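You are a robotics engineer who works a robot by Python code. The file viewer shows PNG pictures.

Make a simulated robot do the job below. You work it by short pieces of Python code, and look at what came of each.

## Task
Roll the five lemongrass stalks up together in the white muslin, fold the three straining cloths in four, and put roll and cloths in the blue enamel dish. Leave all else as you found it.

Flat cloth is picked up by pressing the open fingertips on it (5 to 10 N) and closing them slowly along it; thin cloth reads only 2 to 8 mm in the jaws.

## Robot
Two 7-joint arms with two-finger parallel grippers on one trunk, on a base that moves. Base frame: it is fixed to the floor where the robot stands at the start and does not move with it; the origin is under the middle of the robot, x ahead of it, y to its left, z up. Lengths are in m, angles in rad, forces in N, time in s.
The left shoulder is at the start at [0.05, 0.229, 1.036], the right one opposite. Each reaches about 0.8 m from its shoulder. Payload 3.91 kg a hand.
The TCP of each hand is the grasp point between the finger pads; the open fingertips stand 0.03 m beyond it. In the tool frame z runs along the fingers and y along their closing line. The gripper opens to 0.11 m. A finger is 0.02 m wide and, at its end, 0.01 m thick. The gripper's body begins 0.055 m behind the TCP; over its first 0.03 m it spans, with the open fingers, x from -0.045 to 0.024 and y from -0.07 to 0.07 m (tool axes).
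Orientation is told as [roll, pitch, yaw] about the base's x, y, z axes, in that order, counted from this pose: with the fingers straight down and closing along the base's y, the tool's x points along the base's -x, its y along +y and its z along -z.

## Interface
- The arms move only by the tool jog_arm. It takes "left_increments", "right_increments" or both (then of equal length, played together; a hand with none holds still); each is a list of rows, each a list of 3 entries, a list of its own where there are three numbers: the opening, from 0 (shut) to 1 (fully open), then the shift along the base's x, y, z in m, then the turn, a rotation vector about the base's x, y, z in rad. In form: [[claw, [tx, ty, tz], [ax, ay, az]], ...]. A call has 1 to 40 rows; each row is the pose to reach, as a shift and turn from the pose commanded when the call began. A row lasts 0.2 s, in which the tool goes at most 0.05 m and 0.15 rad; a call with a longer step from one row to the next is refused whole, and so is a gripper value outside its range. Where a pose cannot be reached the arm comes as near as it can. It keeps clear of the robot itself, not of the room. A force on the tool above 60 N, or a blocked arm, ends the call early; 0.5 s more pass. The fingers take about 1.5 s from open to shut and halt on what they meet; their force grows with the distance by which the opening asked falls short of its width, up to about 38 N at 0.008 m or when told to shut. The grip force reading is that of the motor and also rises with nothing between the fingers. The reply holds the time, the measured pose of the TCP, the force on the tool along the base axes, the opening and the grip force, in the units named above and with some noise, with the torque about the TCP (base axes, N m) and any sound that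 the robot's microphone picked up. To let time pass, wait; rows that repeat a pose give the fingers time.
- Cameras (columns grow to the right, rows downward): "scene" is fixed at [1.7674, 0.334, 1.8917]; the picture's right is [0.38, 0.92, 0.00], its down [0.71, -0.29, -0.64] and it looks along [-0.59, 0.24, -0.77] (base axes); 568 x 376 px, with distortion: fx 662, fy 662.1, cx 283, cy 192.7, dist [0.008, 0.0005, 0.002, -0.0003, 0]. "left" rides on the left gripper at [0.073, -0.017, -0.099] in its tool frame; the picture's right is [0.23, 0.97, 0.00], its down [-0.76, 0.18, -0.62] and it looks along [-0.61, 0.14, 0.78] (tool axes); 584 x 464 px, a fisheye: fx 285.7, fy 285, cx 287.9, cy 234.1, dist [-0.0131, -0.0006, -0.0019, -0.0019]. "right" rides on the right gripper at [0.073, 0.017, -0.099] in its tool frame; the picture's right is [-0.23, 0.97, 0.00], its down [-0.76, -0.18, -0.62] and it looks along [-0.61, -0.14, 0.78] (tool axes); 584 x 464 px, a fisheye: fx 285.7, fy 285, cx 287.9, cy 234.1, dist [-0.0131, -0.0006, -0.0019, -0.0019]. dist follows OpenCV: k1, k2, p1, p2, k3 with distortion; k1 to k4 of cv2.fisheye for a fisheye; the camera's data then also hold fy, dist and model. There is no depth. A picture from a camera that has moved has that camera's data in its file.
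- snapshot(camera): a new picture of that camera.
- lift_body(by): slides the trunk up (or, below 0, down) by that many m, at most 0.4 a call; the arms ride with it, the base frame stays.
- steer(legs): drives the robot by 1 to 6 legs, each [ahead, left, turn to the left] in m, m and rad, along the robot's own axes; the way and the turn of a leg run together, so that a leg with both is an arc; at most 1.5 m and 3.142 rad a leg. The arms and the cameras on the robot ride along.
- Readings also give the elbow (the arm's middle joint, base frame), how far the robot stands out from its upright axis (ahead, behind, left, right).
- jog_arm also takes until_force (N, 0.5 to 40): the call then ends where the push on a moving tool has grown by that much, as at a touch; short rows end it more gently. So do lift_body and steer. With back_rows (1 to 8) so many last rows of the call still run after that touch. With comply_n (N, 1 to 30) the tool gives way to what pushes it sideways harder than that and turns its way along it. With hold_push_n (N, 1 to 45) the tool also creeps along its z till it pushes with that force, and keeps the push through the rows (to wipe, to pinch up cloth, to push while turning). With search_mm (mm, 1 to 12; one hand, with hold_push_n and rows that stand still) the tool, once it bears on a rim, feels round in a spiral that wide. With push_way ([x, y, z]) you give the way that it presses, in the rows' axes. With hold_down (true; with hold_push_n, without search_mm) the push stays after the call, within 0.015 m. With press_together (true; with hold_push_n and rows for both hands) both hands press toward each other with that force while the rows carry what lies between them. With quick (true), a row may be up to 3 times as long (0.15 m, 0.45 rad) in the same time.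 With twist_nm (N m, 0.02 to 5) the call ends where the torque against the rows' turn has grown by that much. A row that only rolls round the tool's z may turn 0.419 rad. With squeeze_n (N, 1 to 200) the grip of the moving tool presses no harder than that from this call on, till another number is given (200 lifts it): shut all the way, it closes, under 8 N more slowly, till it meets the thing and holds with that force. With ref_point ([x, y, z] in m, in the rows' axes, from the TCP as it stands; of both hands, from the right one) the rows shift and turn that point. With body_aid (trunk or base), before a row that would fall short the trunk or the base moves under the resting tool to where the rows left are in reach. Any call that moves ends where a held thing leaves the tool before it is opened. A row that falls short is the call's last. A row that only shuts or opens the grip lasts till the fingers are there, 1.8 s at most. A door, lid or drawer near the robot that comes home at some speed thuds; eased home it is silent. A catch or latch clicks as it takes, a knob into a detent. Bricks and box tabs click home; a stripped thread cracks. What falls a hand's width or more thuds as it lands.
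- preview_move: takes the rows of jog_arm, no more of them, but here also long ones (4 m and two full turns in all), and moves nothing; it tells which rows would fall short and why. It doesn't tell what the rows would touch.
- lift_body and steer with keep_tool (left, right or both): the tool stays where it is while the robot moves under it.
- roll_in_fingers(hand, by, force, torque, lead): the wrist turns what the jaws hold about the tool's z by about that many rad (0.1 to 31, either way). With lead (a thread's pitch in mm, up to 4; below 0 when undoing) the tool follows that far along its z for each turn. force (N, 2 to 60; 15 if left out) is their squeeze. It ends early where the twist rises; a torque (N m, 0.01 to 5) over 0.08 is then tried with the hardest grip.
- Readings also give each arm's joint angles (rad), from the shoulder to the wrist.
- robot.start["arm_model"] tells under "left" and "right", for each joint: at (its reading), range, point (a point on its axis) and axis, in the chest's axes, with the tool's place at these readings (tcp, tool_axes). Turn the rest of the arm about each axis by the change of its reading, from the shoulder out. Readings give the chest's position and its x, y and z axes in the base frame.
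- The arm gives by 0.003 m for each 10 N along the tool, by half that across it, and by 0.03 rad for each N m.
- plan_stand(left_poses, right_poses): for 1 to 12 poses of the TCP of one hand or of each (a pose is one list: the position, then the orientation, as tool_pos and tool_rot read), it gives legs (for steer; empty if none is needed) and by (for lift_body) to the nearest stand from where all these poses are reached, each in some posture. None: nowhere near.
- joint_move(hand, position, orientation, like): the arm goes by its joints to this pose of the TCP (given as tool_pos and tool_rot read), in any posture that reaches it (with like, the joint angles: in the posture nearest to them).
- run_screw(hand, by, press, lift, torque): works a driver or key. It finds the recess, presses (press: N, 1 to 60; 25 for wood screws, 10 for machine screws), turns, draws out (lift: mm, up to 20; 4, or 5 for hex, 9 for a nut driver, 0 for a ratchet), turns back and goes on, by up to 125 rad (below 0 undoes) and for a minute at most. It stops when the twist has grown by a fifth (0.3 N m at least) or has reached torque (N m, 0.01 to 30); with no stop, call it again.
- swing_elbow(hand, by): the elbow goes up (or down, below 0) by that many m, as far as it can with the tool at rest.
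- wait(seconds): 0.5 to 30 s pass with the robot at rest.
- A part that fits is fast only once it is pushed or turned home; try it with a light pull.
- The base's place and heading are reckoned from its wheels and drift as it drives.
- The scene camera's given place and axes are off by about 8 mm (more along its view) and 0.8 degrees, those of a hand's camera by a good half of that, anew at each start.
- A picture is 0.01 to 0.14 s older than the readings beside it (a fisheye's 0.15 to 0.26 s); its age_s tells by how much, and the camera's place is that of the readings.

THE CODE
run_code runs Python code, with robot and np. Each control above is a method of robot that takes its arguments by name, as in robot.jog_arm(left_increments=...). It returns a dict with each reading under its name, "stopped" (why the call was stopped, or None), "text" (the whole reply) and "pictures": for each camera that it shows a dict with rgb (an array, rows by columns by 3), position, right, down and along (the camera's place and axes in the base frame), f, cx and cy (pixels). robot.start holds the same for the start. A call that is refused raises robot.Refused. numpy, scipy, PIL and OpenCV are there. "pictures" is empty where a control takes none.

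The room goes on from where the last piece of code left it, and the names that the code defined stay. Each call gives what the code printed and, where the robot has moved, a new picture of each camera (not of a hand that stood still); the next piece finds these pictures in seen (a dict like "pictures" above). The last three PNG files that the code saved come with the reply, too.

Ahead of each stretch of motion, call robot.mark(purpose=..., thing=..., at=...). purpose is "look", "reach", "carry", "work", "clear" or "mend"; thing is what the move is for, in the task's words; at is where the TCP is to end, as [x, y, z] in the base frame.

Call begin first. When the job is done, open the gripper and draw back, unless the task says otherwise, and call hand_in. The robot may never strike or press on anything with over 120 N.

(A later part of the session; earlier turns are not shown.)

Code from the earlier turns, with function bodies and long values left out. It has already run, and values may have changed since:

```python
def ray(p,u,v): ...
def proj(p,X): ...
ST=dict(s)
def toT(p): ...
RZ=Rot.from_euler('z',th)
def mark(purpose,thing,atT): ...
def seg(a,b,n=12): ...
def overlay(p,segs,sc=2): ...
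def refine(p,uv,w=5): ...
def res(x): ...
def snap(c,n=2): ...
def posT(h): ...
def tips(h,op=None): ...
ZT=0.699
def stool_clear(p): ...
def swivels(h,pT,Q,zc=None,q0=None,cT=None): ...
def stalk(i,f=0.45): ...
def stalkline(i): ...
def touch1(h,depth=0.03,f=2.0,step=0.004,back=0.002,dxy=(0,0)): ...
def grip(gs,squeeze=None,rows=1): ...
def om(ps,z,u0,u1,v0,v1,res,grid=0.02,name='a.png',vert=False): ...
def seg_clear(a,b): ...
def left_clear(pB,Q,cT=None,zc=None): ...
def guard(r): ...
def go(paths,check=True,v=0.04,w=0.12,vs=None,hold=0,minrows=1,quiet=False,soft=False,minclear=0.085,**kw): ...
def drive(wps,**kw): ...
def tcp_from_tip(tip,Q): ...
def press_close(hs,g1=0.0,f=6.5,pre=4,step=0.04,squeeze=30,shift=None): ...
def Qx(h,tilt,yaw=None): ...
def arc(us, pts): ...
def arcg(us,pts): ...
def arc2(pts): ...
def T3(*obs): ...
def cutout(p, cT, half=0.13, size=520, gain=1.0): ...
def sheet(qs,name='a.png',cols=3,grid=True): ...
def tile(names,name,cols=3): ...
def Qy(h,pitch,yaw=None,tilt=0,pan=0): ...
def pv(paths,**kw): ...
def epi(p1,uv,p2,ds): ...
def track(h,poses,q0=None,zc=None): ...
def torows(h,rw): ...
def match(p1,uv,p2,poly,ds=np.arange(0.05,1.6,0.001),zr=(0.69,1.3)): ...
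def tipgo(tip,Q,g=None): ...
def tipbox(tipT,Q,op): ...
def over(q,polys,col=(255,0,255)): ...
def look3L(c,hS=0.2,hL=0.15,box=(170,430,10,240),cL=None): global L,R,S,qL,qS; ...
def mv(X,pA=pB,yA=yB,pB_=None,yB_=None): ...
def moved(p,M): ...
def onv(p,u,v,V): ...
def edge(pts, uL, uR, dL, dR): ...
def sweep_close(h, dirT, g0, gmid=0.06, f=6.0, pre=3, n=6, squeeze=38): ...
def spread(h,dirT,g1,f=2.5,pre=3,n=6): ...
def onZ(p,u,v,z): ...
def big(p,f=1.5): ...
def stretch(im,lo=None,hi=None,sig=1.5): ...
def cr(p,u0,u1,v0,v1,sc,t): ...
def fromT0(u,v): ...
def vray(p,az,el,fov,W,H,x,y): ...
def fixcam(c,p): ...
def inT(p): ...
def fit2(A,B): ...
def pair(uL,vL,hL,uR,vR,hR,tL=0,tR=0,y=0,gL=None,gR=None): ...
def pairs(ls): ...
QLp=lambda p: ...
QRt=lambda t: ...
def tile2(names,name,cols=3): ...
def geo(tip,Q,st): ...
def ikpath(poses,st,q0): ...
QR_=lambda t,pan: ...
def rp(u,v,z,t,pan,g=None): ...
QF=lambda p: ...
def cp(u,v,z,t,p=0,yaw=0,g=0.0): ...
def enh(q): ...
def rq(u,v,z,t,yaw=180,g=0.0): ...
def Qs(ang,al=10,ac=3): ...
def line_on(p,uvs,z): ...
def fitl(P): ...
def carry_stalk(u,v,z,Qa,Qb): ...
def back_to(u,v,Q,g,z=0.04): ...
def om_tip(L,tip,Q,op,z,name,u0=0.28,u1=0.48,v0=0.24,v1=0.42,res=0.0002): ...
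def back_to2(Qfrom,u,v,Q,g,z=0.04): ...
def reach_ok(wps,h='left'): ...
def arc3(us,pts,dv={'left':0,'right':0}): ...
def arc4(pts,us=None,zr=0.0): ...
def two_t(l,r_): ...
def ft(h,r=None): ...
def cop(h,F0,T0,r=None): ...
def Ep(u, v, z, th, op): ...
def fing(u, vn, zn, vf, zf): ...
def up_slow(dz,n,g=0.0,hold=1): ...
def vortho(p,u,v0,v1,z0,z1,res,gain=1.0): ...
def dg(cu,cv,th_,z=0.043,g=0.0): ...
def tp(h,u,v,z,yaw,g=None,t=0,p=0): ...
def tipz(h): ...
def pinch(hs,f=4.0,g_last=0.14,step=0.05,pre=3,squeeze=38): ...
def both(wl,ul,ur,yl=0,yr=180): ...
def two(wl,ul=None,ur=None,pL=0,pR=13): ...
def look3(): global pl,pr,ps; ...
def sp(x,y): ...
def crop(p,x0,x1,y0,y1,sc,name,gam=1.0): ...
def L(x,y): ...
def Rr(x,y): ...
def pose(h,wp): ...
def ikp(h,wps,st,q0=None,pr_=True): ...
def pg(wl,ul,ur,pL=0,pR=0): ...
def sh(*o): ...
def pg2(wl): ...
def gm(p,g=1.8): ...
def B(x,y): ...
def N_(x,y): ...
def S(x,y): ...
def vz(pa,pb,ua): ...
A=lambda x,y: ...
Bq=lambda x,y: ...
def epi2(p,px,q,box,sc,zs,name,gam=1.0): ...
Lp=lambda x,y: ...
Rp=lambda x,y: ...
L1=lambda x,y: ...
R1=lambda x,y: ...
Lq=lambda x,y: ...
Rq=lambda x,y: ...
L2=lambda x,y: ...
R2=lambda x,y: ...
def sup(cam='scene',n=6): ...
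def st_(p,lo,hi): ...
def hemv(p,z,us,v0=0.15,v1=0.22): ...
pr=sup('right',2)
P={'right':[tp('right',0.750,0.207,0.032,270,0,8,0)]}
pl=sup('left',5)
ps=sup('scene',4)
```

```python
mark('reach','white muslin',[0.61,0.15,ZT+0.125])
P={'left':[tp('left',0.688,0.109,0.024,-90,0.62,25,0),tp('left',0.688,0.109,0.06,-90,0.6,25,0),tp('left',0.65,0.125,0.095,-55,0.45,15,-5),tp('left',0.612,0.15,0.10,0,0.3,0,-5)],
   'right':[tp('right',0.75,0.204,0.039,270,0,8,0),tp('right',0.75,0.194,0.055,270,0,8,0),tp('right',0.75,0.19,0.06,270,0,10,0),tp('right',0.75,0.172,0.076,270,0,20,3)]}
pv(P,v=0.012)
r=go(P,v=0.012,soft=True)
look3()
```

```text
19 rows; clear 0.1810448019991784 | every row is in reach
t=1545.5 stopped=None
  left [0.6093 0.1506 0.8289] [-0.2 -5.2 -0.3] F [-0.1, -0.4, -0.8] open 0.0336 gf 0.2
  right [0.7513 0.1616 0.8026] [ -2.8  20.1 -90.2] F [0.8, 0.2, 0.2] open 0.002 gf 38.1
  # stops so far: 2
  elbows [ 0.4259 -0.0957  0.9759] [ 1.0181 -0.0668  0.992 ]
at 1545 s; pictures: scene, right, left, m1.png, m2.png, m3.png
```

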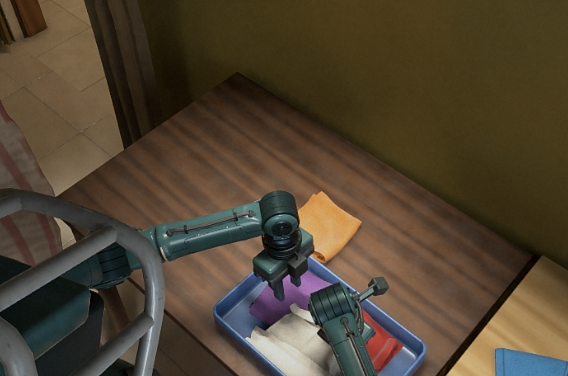

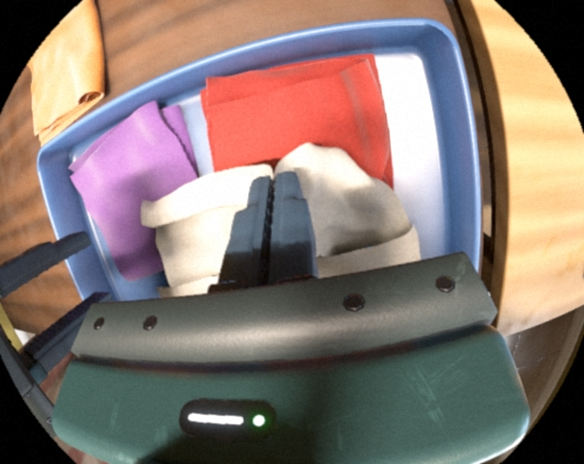

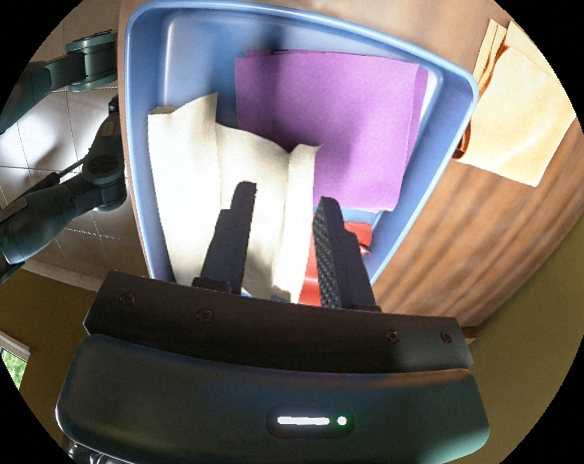

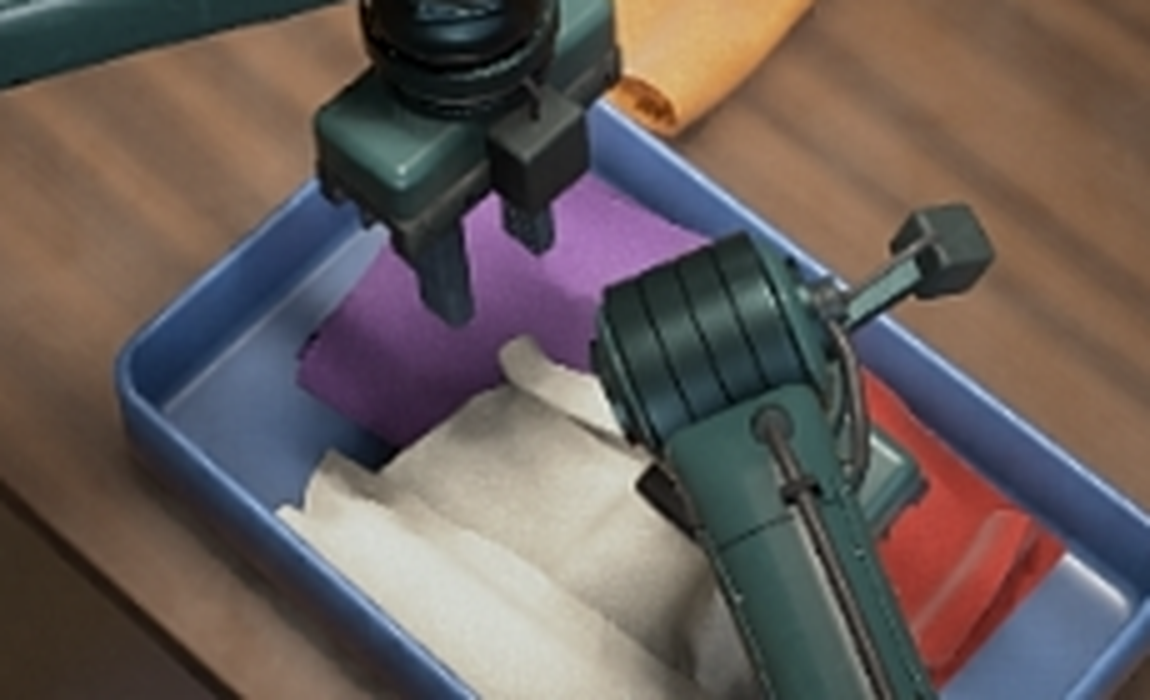

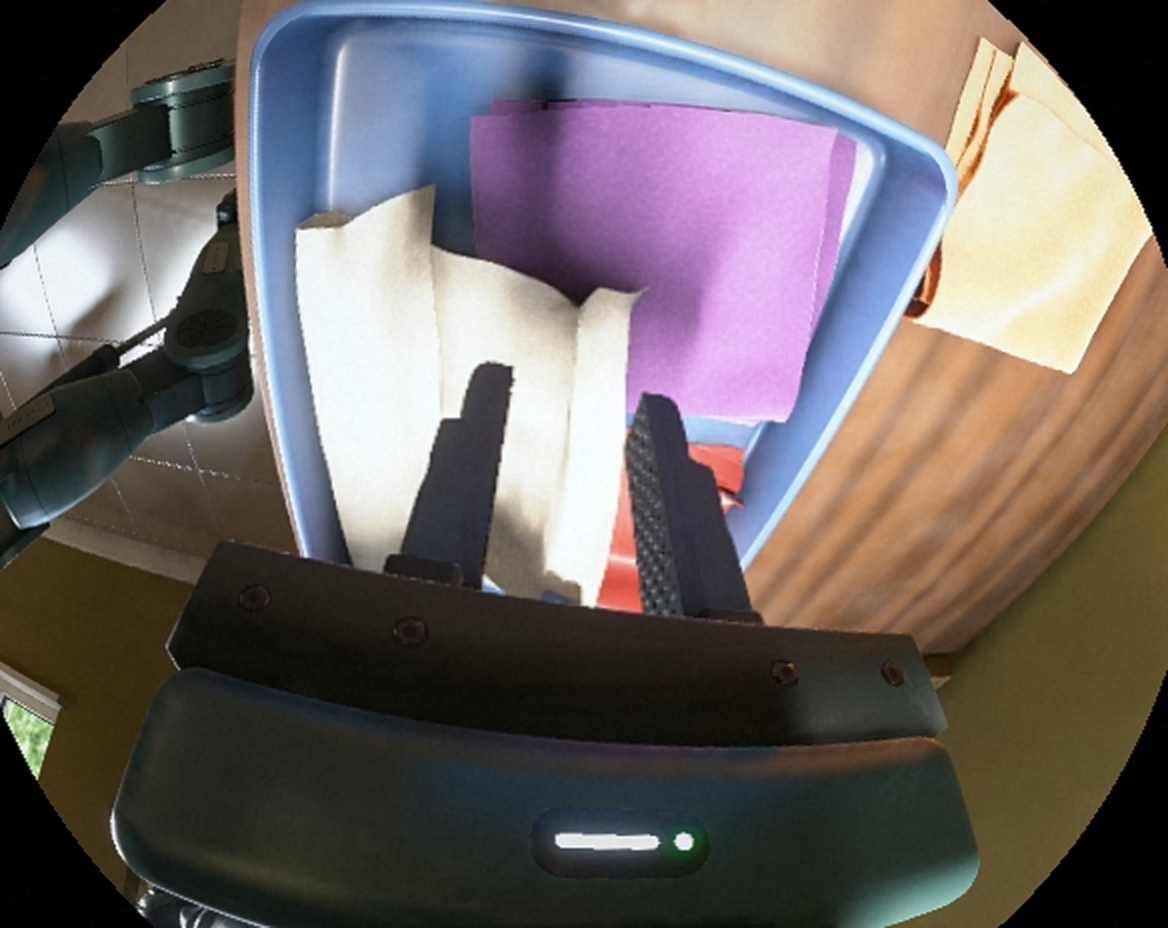

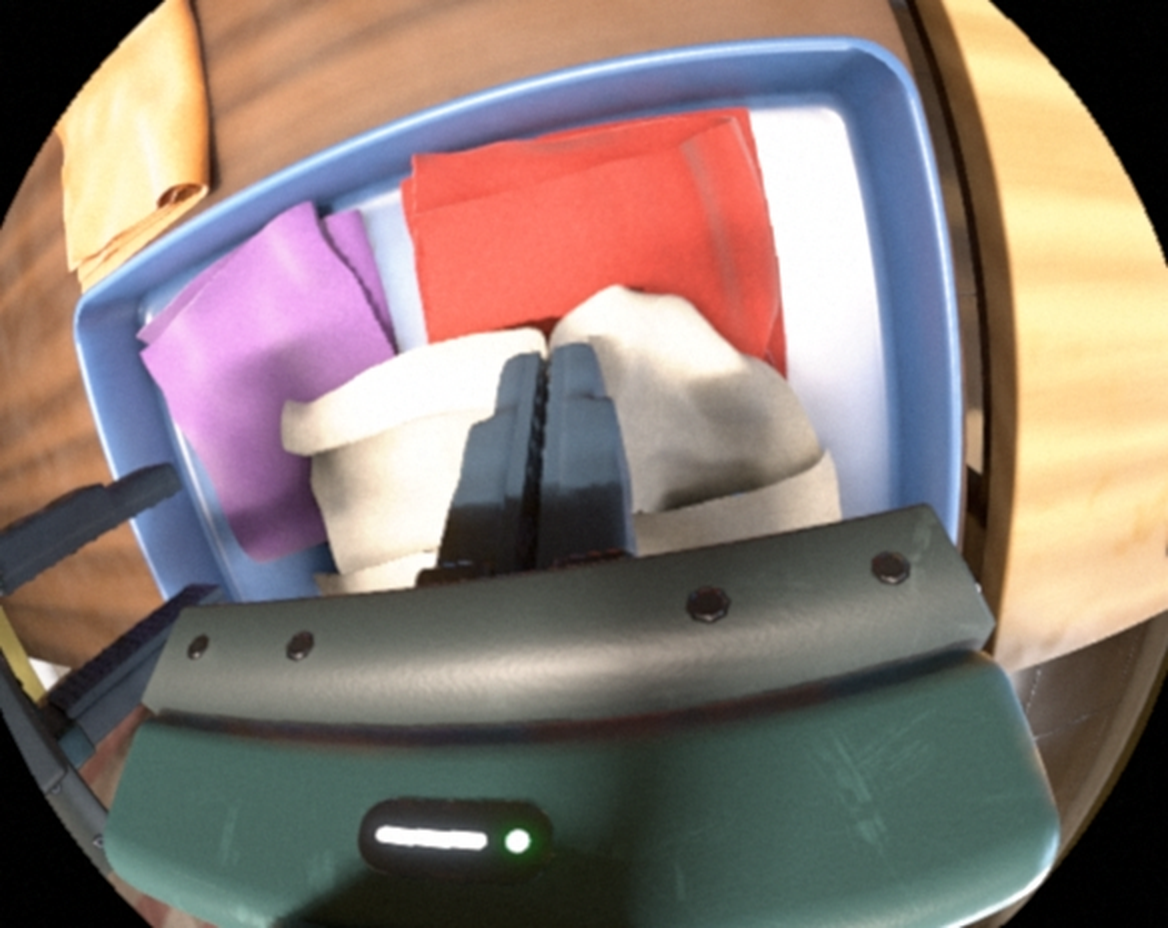

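```python
l=lambda x,y:(pl,x/2-0.25,y/2-0.25); r_=lambda x,y:(pr,x/2-0.25,y/2-0.25); s=lambda x,y:(ps,190+x/5-0.4,236+y/5-0.4)
print('far-left corner',sh(l(647,288),r_(285,400)),sh(l(647,288),s(527,336)))
print('strip near corner',sh(l(598,288),r_(283,445)),sh(l(598,288),s(499,355)))
print('inner hem corner',sh(l(434,185),r_(315,576)),sh(l(434,185),s(330,450)))
print('flap edge at hem',sh(l(432,243),s(378,472)))
print('near fold top',sh(l(297,230),s(278,511)))
crop(gm(pl,1.5),135,345,75,255,6,'a.png')
crop(gm(pr,1.5),125,445,125,305,4,'b.png')
crop(gm(ps,1.5),235,335,290,376,11,'c.png')
```

```text
far-left corner (array([0.6117, 0.1788]), 0.0063, array([0.0015, 0.0015])) (array([0.6118, 0.181 ]), 0.0061, array([0.0007, 0.0007]))
strip near corner (array([0.6116, 0.1592]), 0.0167, array([0.0002, 0.0002])) (array([0.613 , 0.1614]), 0.0157, array([0.002, 0.002]))
inner hem corner (array([0.5869, 0.0856]), -0.0015, array([0.0015, 0.0015])) (array([0.587 , 0.0896]), 0.0018, array([0.0025, 0.0025]))
flap edge at hem (array([0.6102, 0.0932]), 0.008, array([0.0029, 0.0029]))
near fold top (array([0.602 , 0.0456]), 0.0322, array([0.0044, 0.0044]))
at 1545 s; pictures: a.png, b.png, c.png
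```

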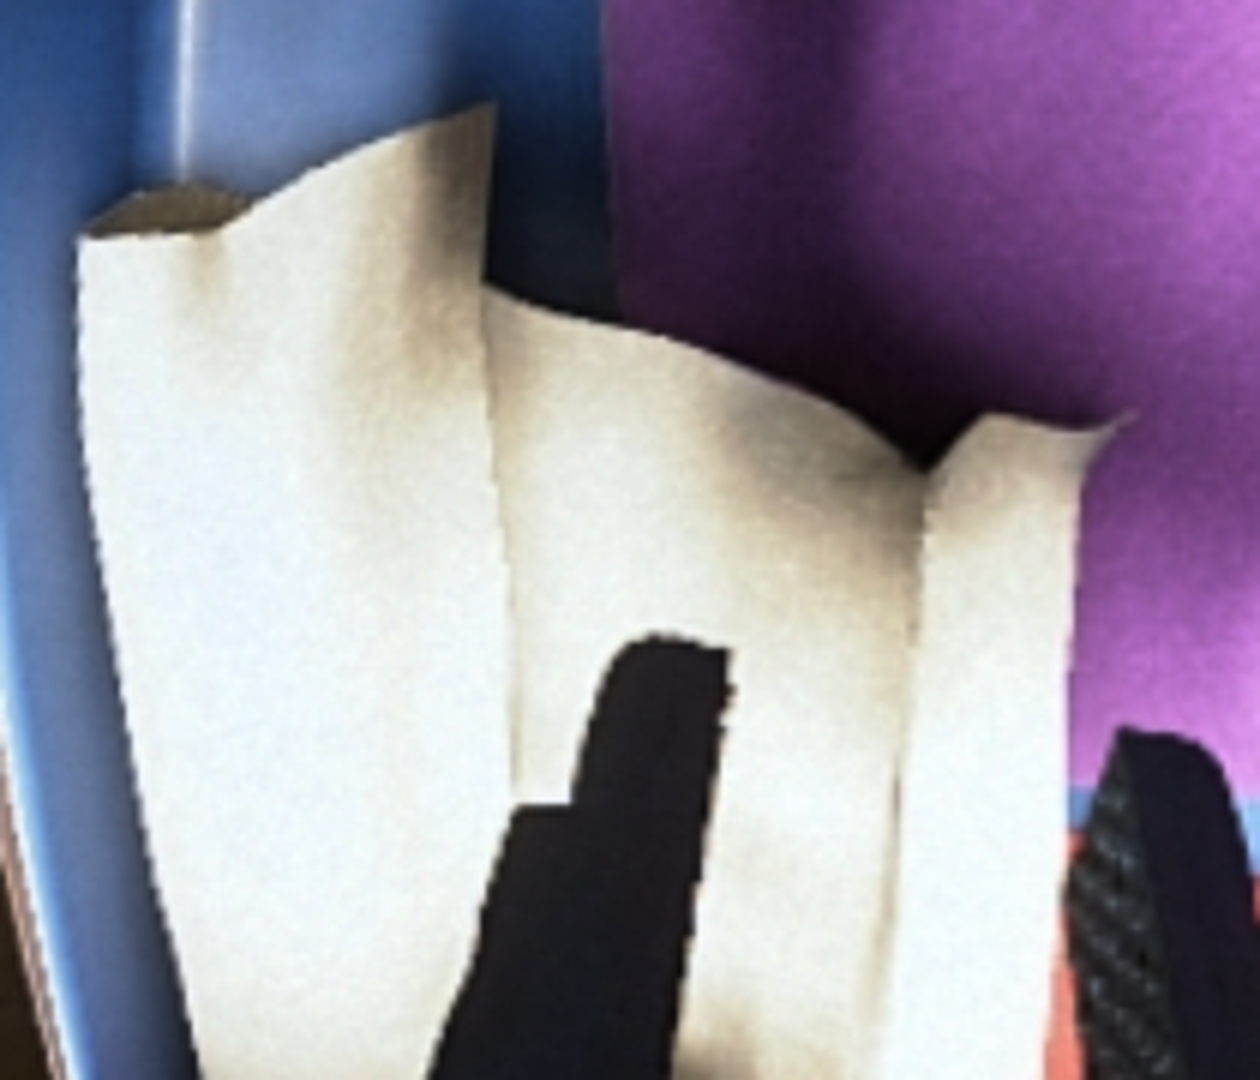

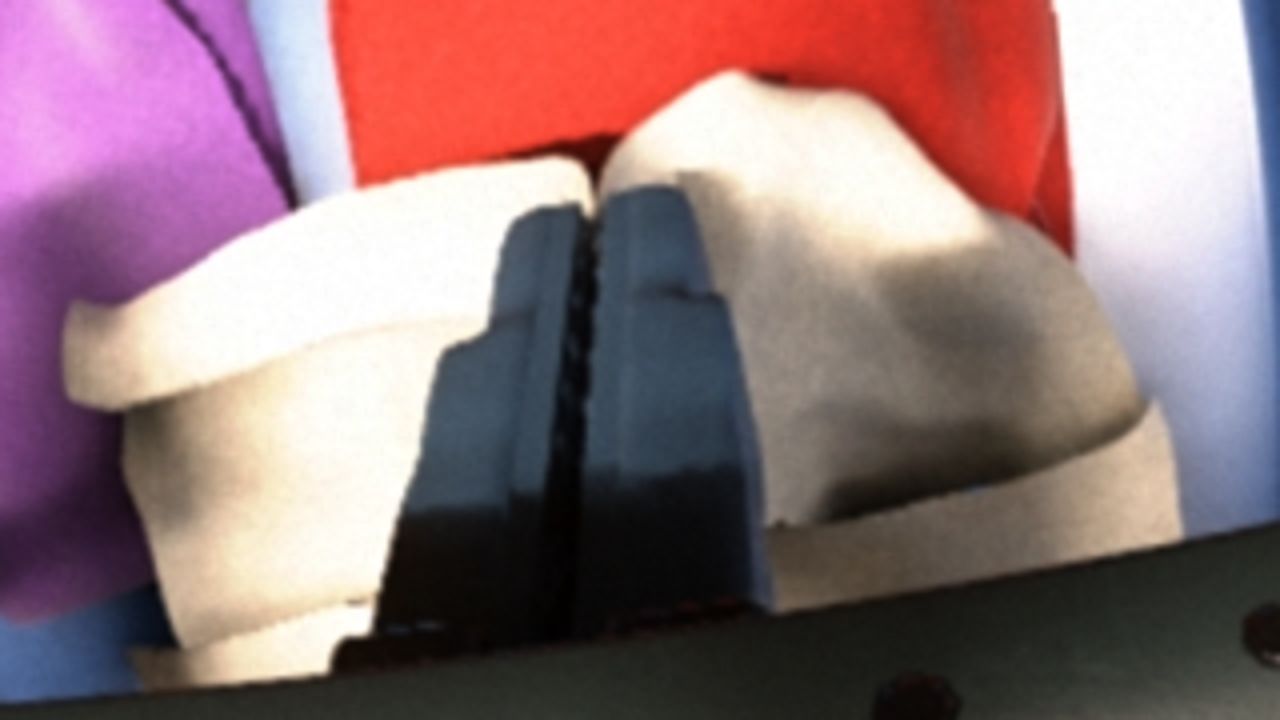

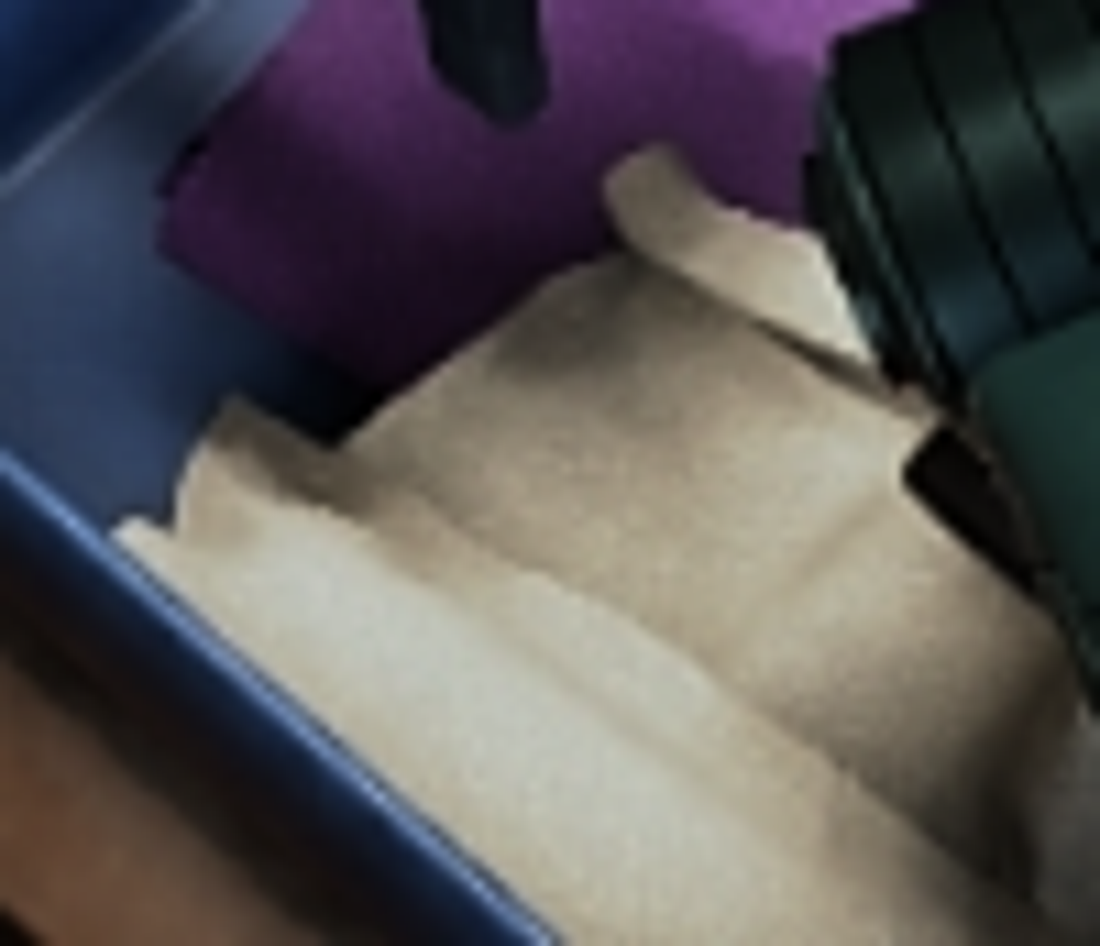

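```python
P={'right':[tp('right',0.748,0.155,0.09,270,0,28,8),tp('right',0.745,0.135,0.101,270,0,35,12)],'left':[tp('left',0.612,0.15,0.10,0,0.3,0,-8),tp('left',0.612,0.15,0.10,0,0.3,0,-12)]}
pv(P,v=0.008)
r=go(P,v=0.008,soft=True)
look3()
```

```text
8 rows; clear 0.17904067789798772 | every row is in reach
t=1547.5 stopped=None
  right [0.7511 0.1183 0.8245] [-12.   35.2 -89.9] F [0.7, 0.4, 0.1] open 0.002 gf 37.6
  left [0.606  0.1493 0.8281] [  0.3 -11.8  -0. ] F [-0.4, 0.0, -0.8] open 0.0336 gf 0.0
  # stops so far: 2
  elbows [ 0.4154 -0.1073  0.9701] [ 1.0759 -0.101   0.9709]
at 1547 s; pictures: scene, right, left, m1.png, m2.png, m3.png
```

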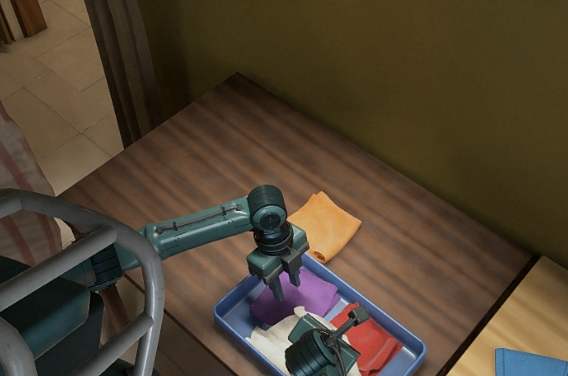

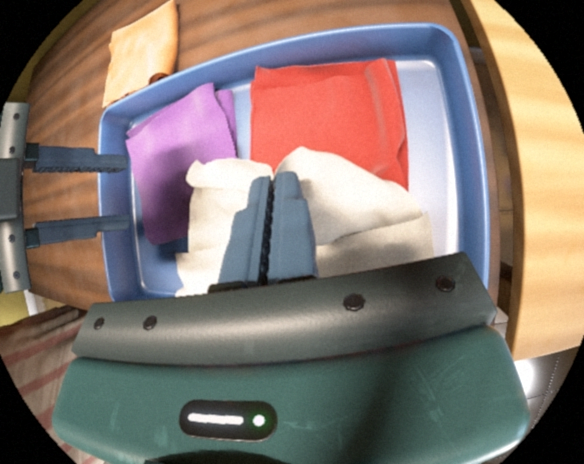

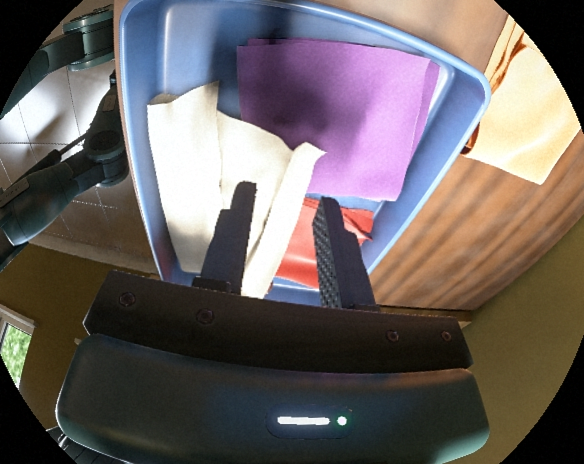

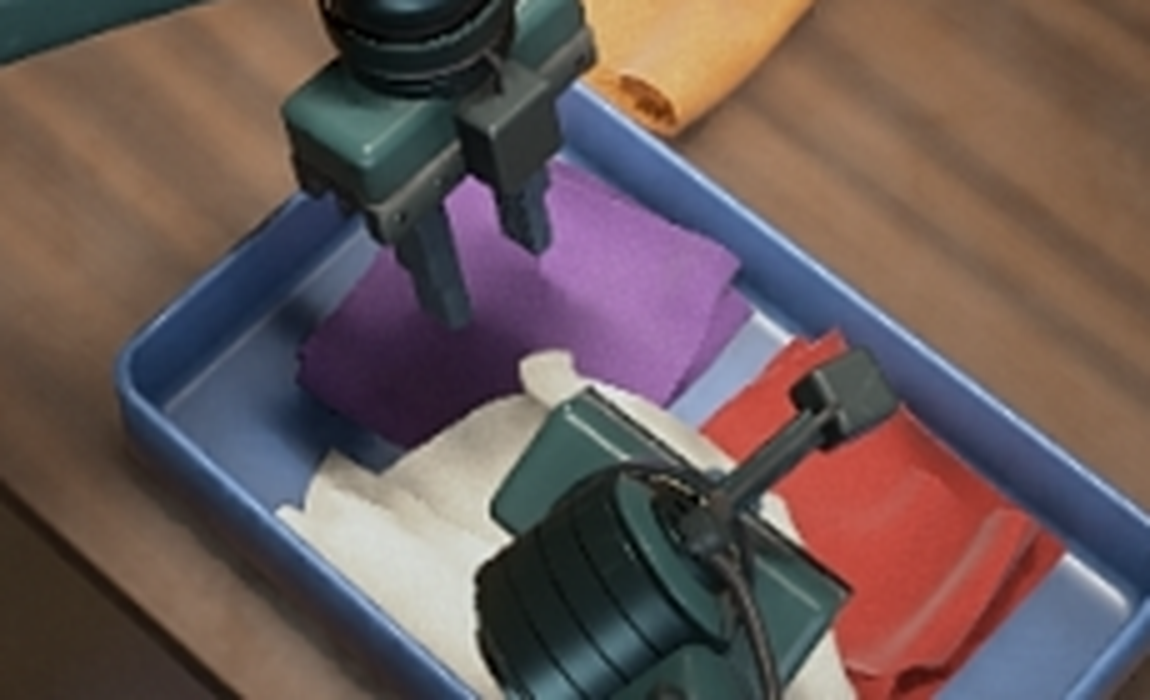

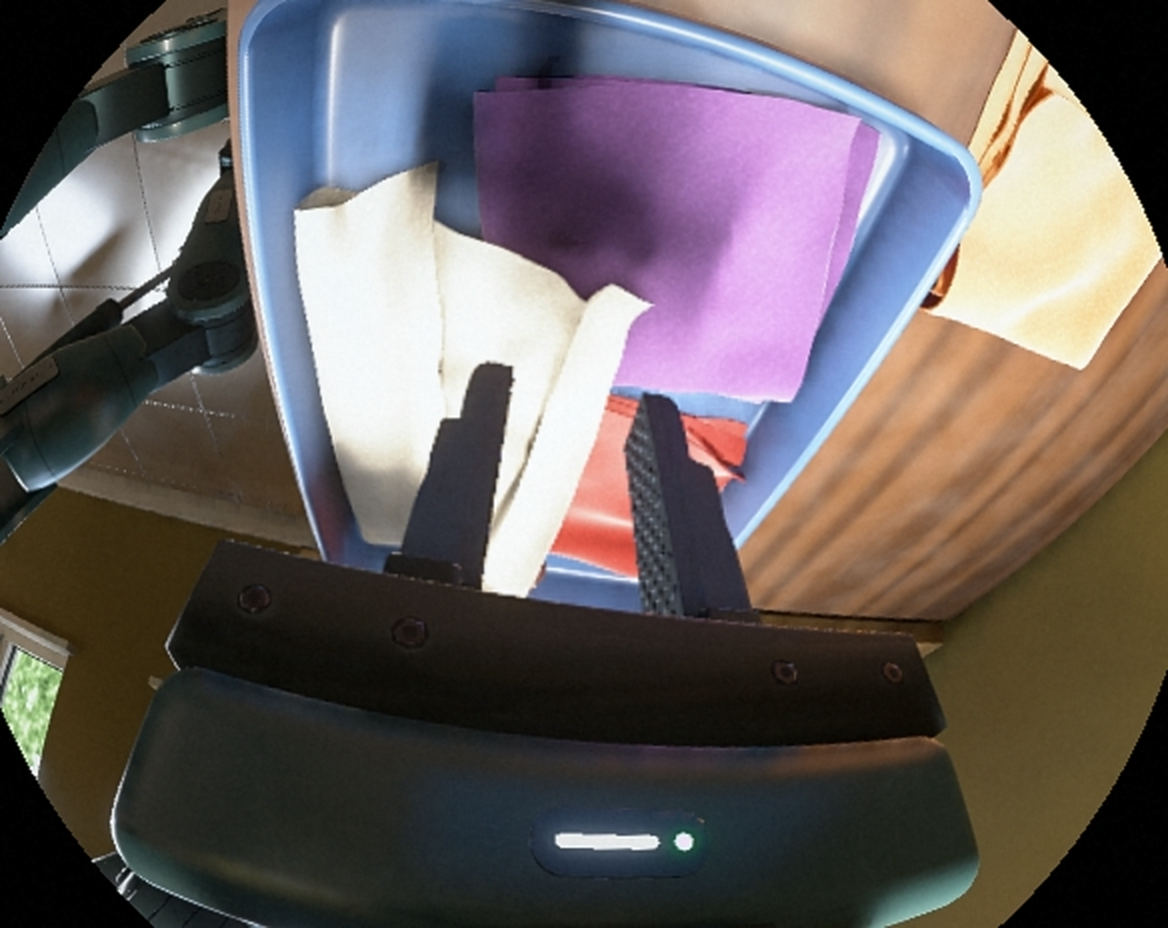

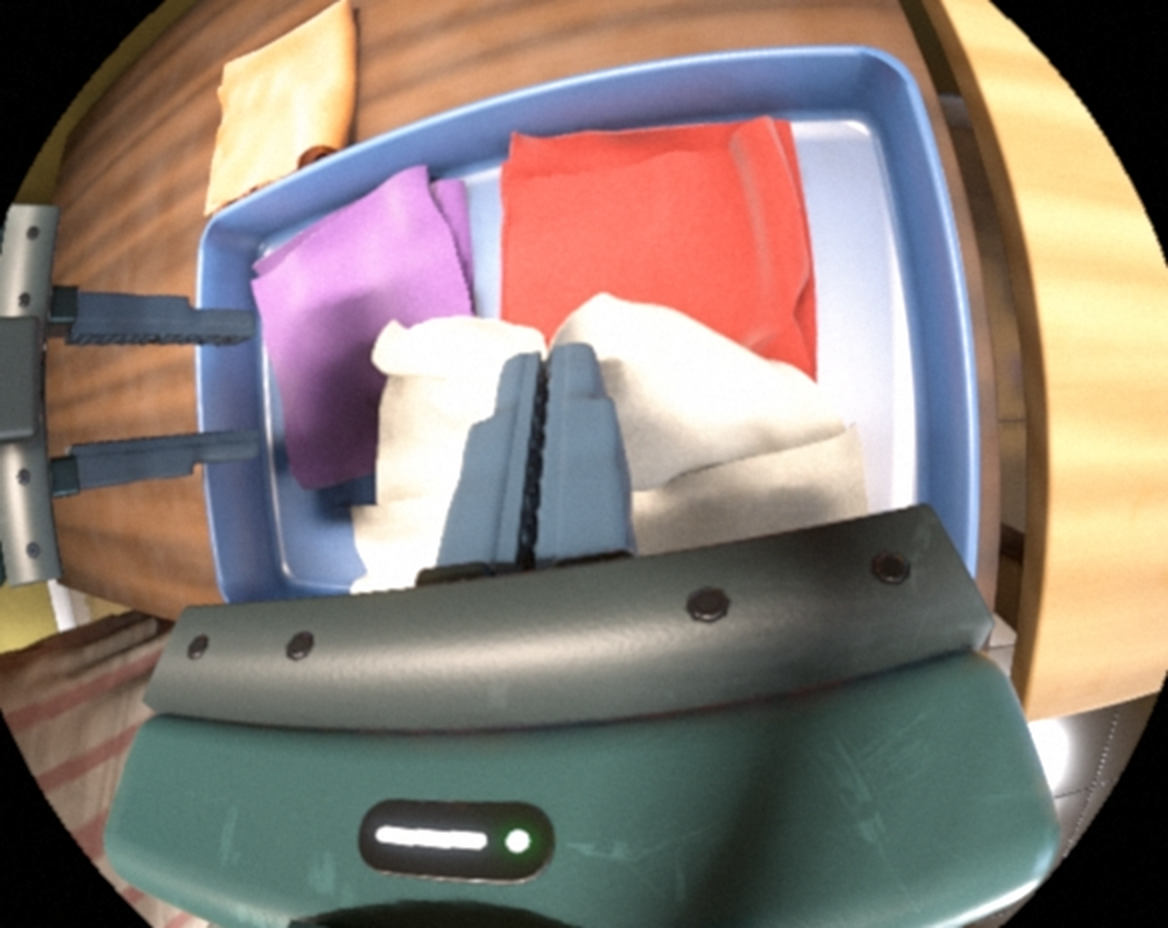

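```python
print('corner',sh(l(656,303),r_(393,319)),sh(l(656,303),s(572,352)),sh(r_(393,319),s(572,352)))
print('strip near corner',sh(l(612,284),r_(372,356)),sh(l(612,284),s(519,360)))
# hem curve: intersect left-camera rays with the right camera's hem outline
def curve(p,pts,q,qpts):
    Q=np.array(qpts,float)/2-0.25
    for x,y in pts:
        o,d=ray(p,x/2-0.25,y/2-0.25); zs=np.arange(0.0,0.12,0.0005); X=np.array([o+d*(ZT+z-o[2])/d[2] for z in zs]); uv=proj(q,X)
        Qd=np.vstack([np.linspace(Q[i],Q[i+1],30) for i in range(len(Q)-1)])
        D=np.linalg.norm(uv[:,None]-Qd[None],axis=2).min(1); i=D.argmin()
        print((x,y),(toT(X[i])-[0,0,ZT]).round(4),D[i].round(2),[zs[j].round(3) for j in np.where(D<1.5)[0][[0,-1]]] if (D<1.5).any() else '')
curve(pl,[(637,320),(625,345),(613,388),(595,440),(570,500),(545,565)],pr,[(393,319),(408,326),(430,318),(470,315),(510,322),(540,332)])
crop(gm(pl,2),225,345,125,305,6,'a.png')
crop(gm(pr,2),165,305,135,235,8,'b.png')
```

```text
corner (array([0.6284, 0.184 ]), 0.0068, array([0.0017, 0.0017])) (array([0.6299, 0.1876]), 0.0056, array([0.0015, 0.0015])) (array([0.637 , 0.1805]), 0.0209, array([0.002, 0.002]))
strip near corner (array([0.6202, 0.1642]), 0.014, array([0.0001, 0.0001])) (array([0.6203, 0.1658]), 0.015, array([0.0018, 0.0018]))
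(637, 320) [0.6358 0.1792 0.012 ] 0.17 [np.float64(0.01), np.float64(0.014)]
(625, 345) [0.6528 0.1789 0.008 ] 0.01 [np.float64(0.0), np.float64(0.022)]
(613, 388) [0.6534 0.1731 0.038 ] 0.08 [np.float64(0.026), np.float64(0.04)]
(595, 440) [0.6658 0.1689 0.0565] 0.09 [np.float64(0.056), np.float64(0.058)]
(570, 500) [0.6909 0.1647 0.0685] 0.05 [np.float64(0.062), np.float64(0.076)]
(545, 565) [0.7127 0.1594 0.088 ] 0.09 [np.float64(0.087), np.float64(0.098)]
at 1547 s; pictures: a.png, b.png
```

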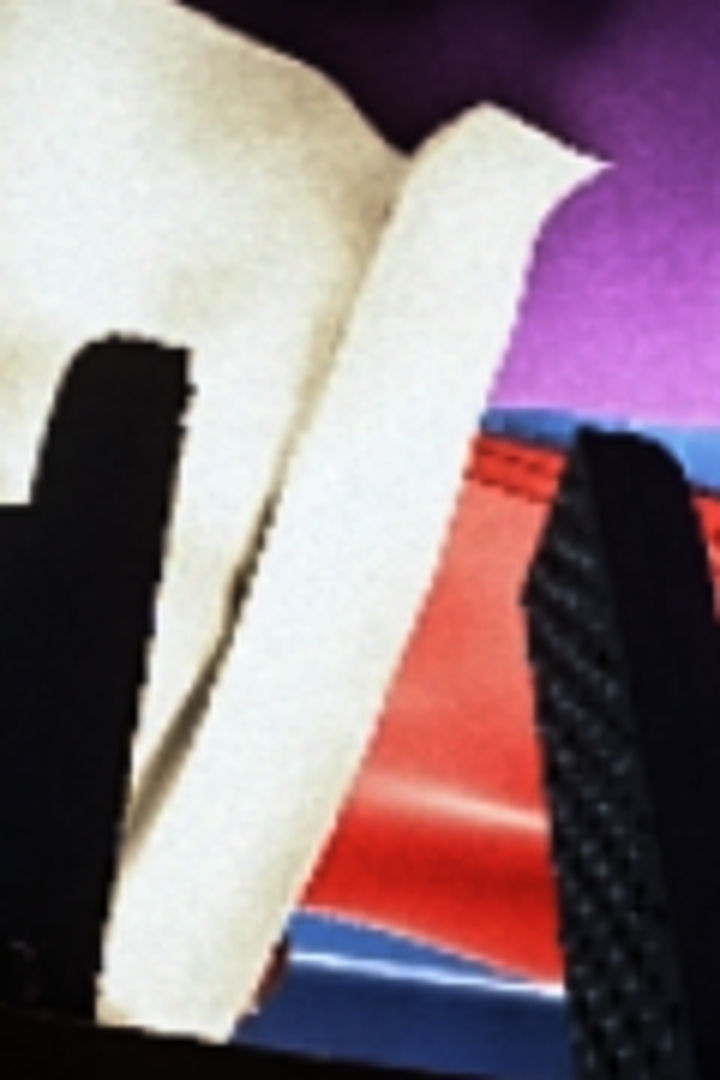

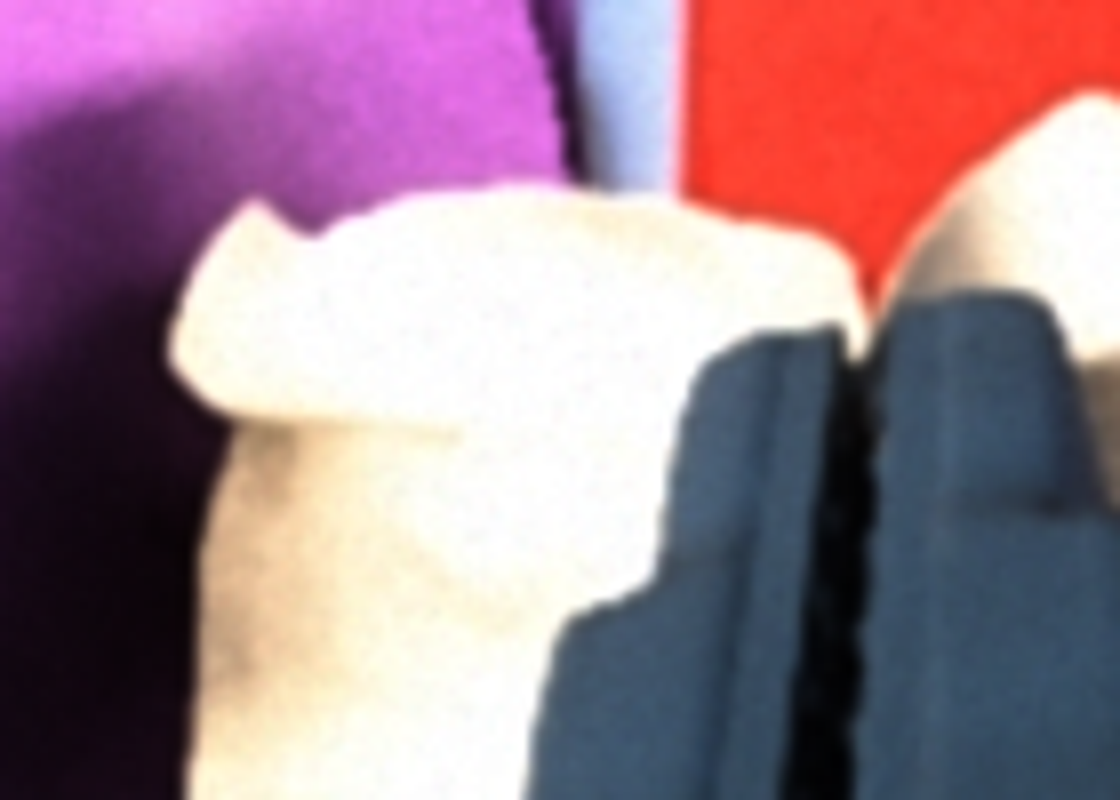

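```python
mark('reach','white muslin',[0.644,0.174,ZT+0.06])
P={'left':[tp('left',0.635,0.172,0.075,0,0.24,-3,-28),tp('left',0.648,0.174,0.055,0,0.22,-5,-30),tp('left',0.658,0.174,0.037,0,0.22,-5,-30)]}
pv(P,v=0.008)
r=go(P,v=0.008,soft=True)
look3()
crop(gm(pl,1.5),205,365,115,305,6,'m2.png')
crop(gm(pr,1.5),125,305,115,255,6,'m3.png')
```

```text
12 rows; clear 0.1792554584029572 | every row is in reach
t=1550.3 stopped=None
  left [0.643  0.1763 0.7616] [ -5.6 -29.6   2.4] F [0.1, -0.2, -0.7] open 0.0232 gf 0.1
  # stops so far: 2
  elbows [ 0.4624 -0.0947  0.9628] [ 1.0752 -0.1006  0.971 ]
at 1550 s; pictures: scene, left, m1.png, m2.png, m3.png
```

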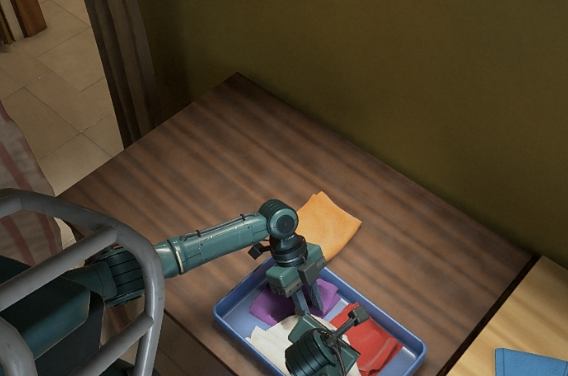

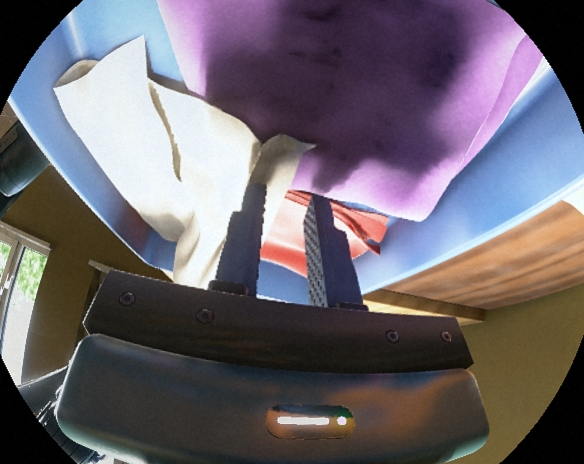

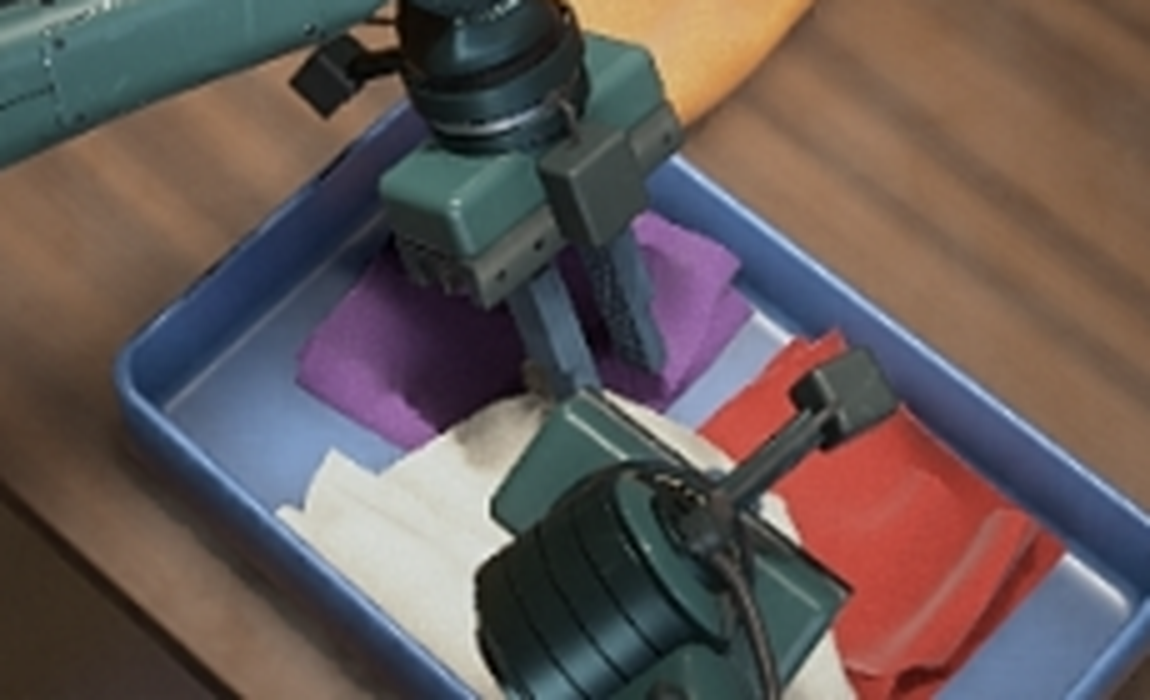

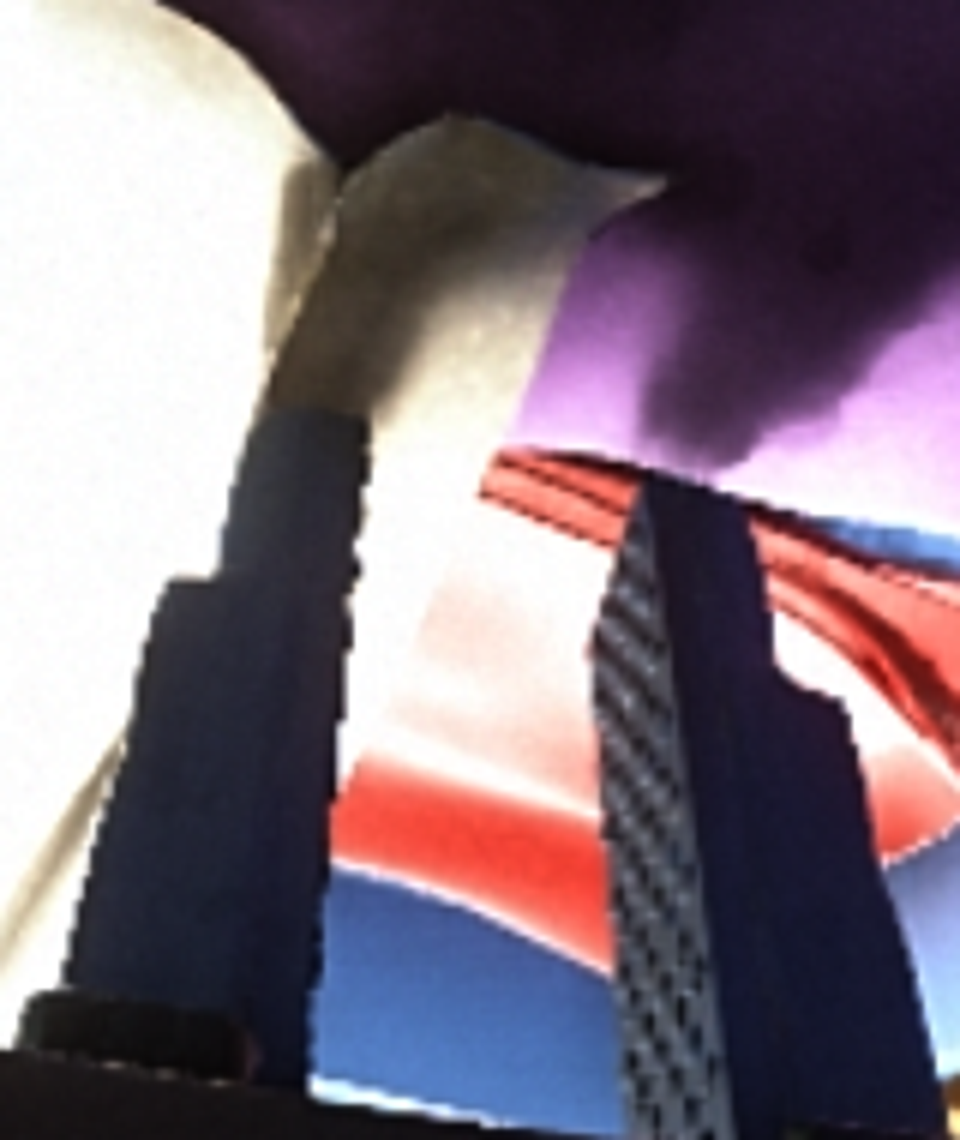

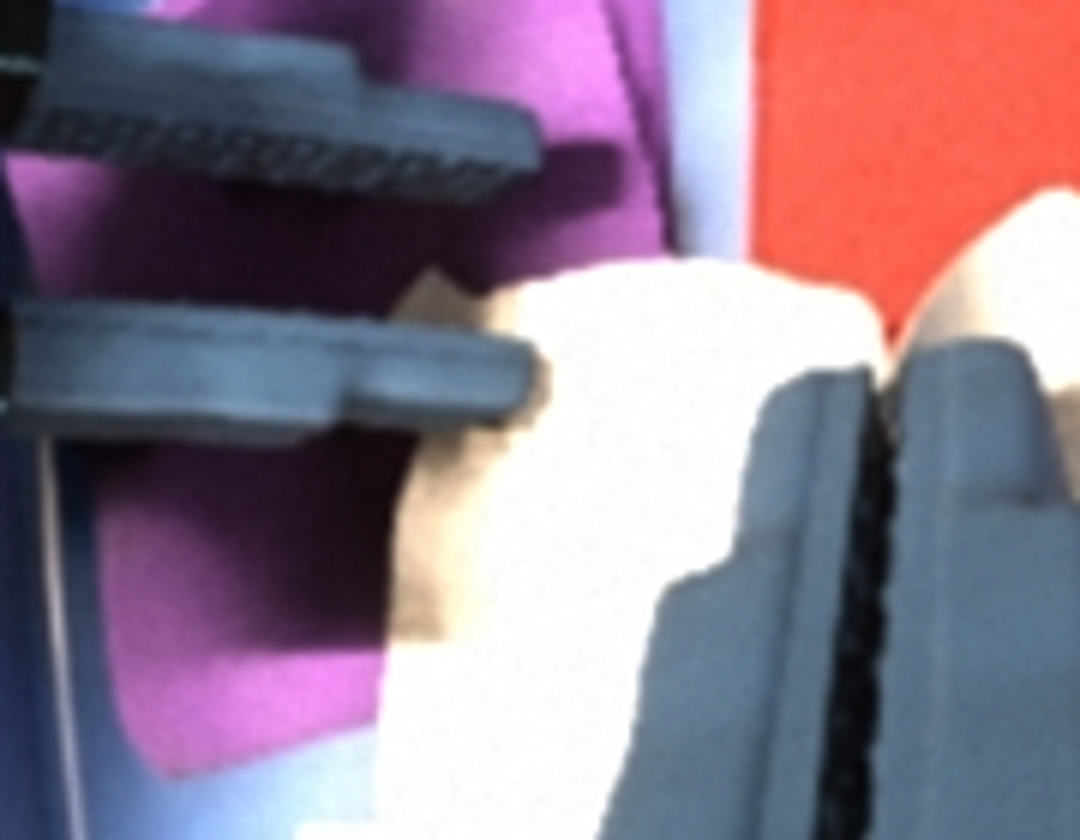

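```python
r=go({'left':[tp('left',0.6625,0.172,0.0285,0,0.22,-7,-30)]},v=0.003,soft=True)
look3()
crop(gm(pl,1.5),205,365,115,305,6,'m2.png')
crop(gm(pr,1.5),125,305,115,255,6,'m3.png')
```

```text
t=1551.7 stopped=None
  left [0.6469 0.175  0.7532] [ -8.1 -29.8   4.3] F [0.0, -0.3, -1.0] open 0.0232 gf 0.0
  # stops so far: 2
  elbows [ 0.4712 -0.0912  0.965 ] [ 1.0752 -0.1006  0.971 ]
at 1552 s; pictures: scene, left, m1.png, m2.png, m3.png
```

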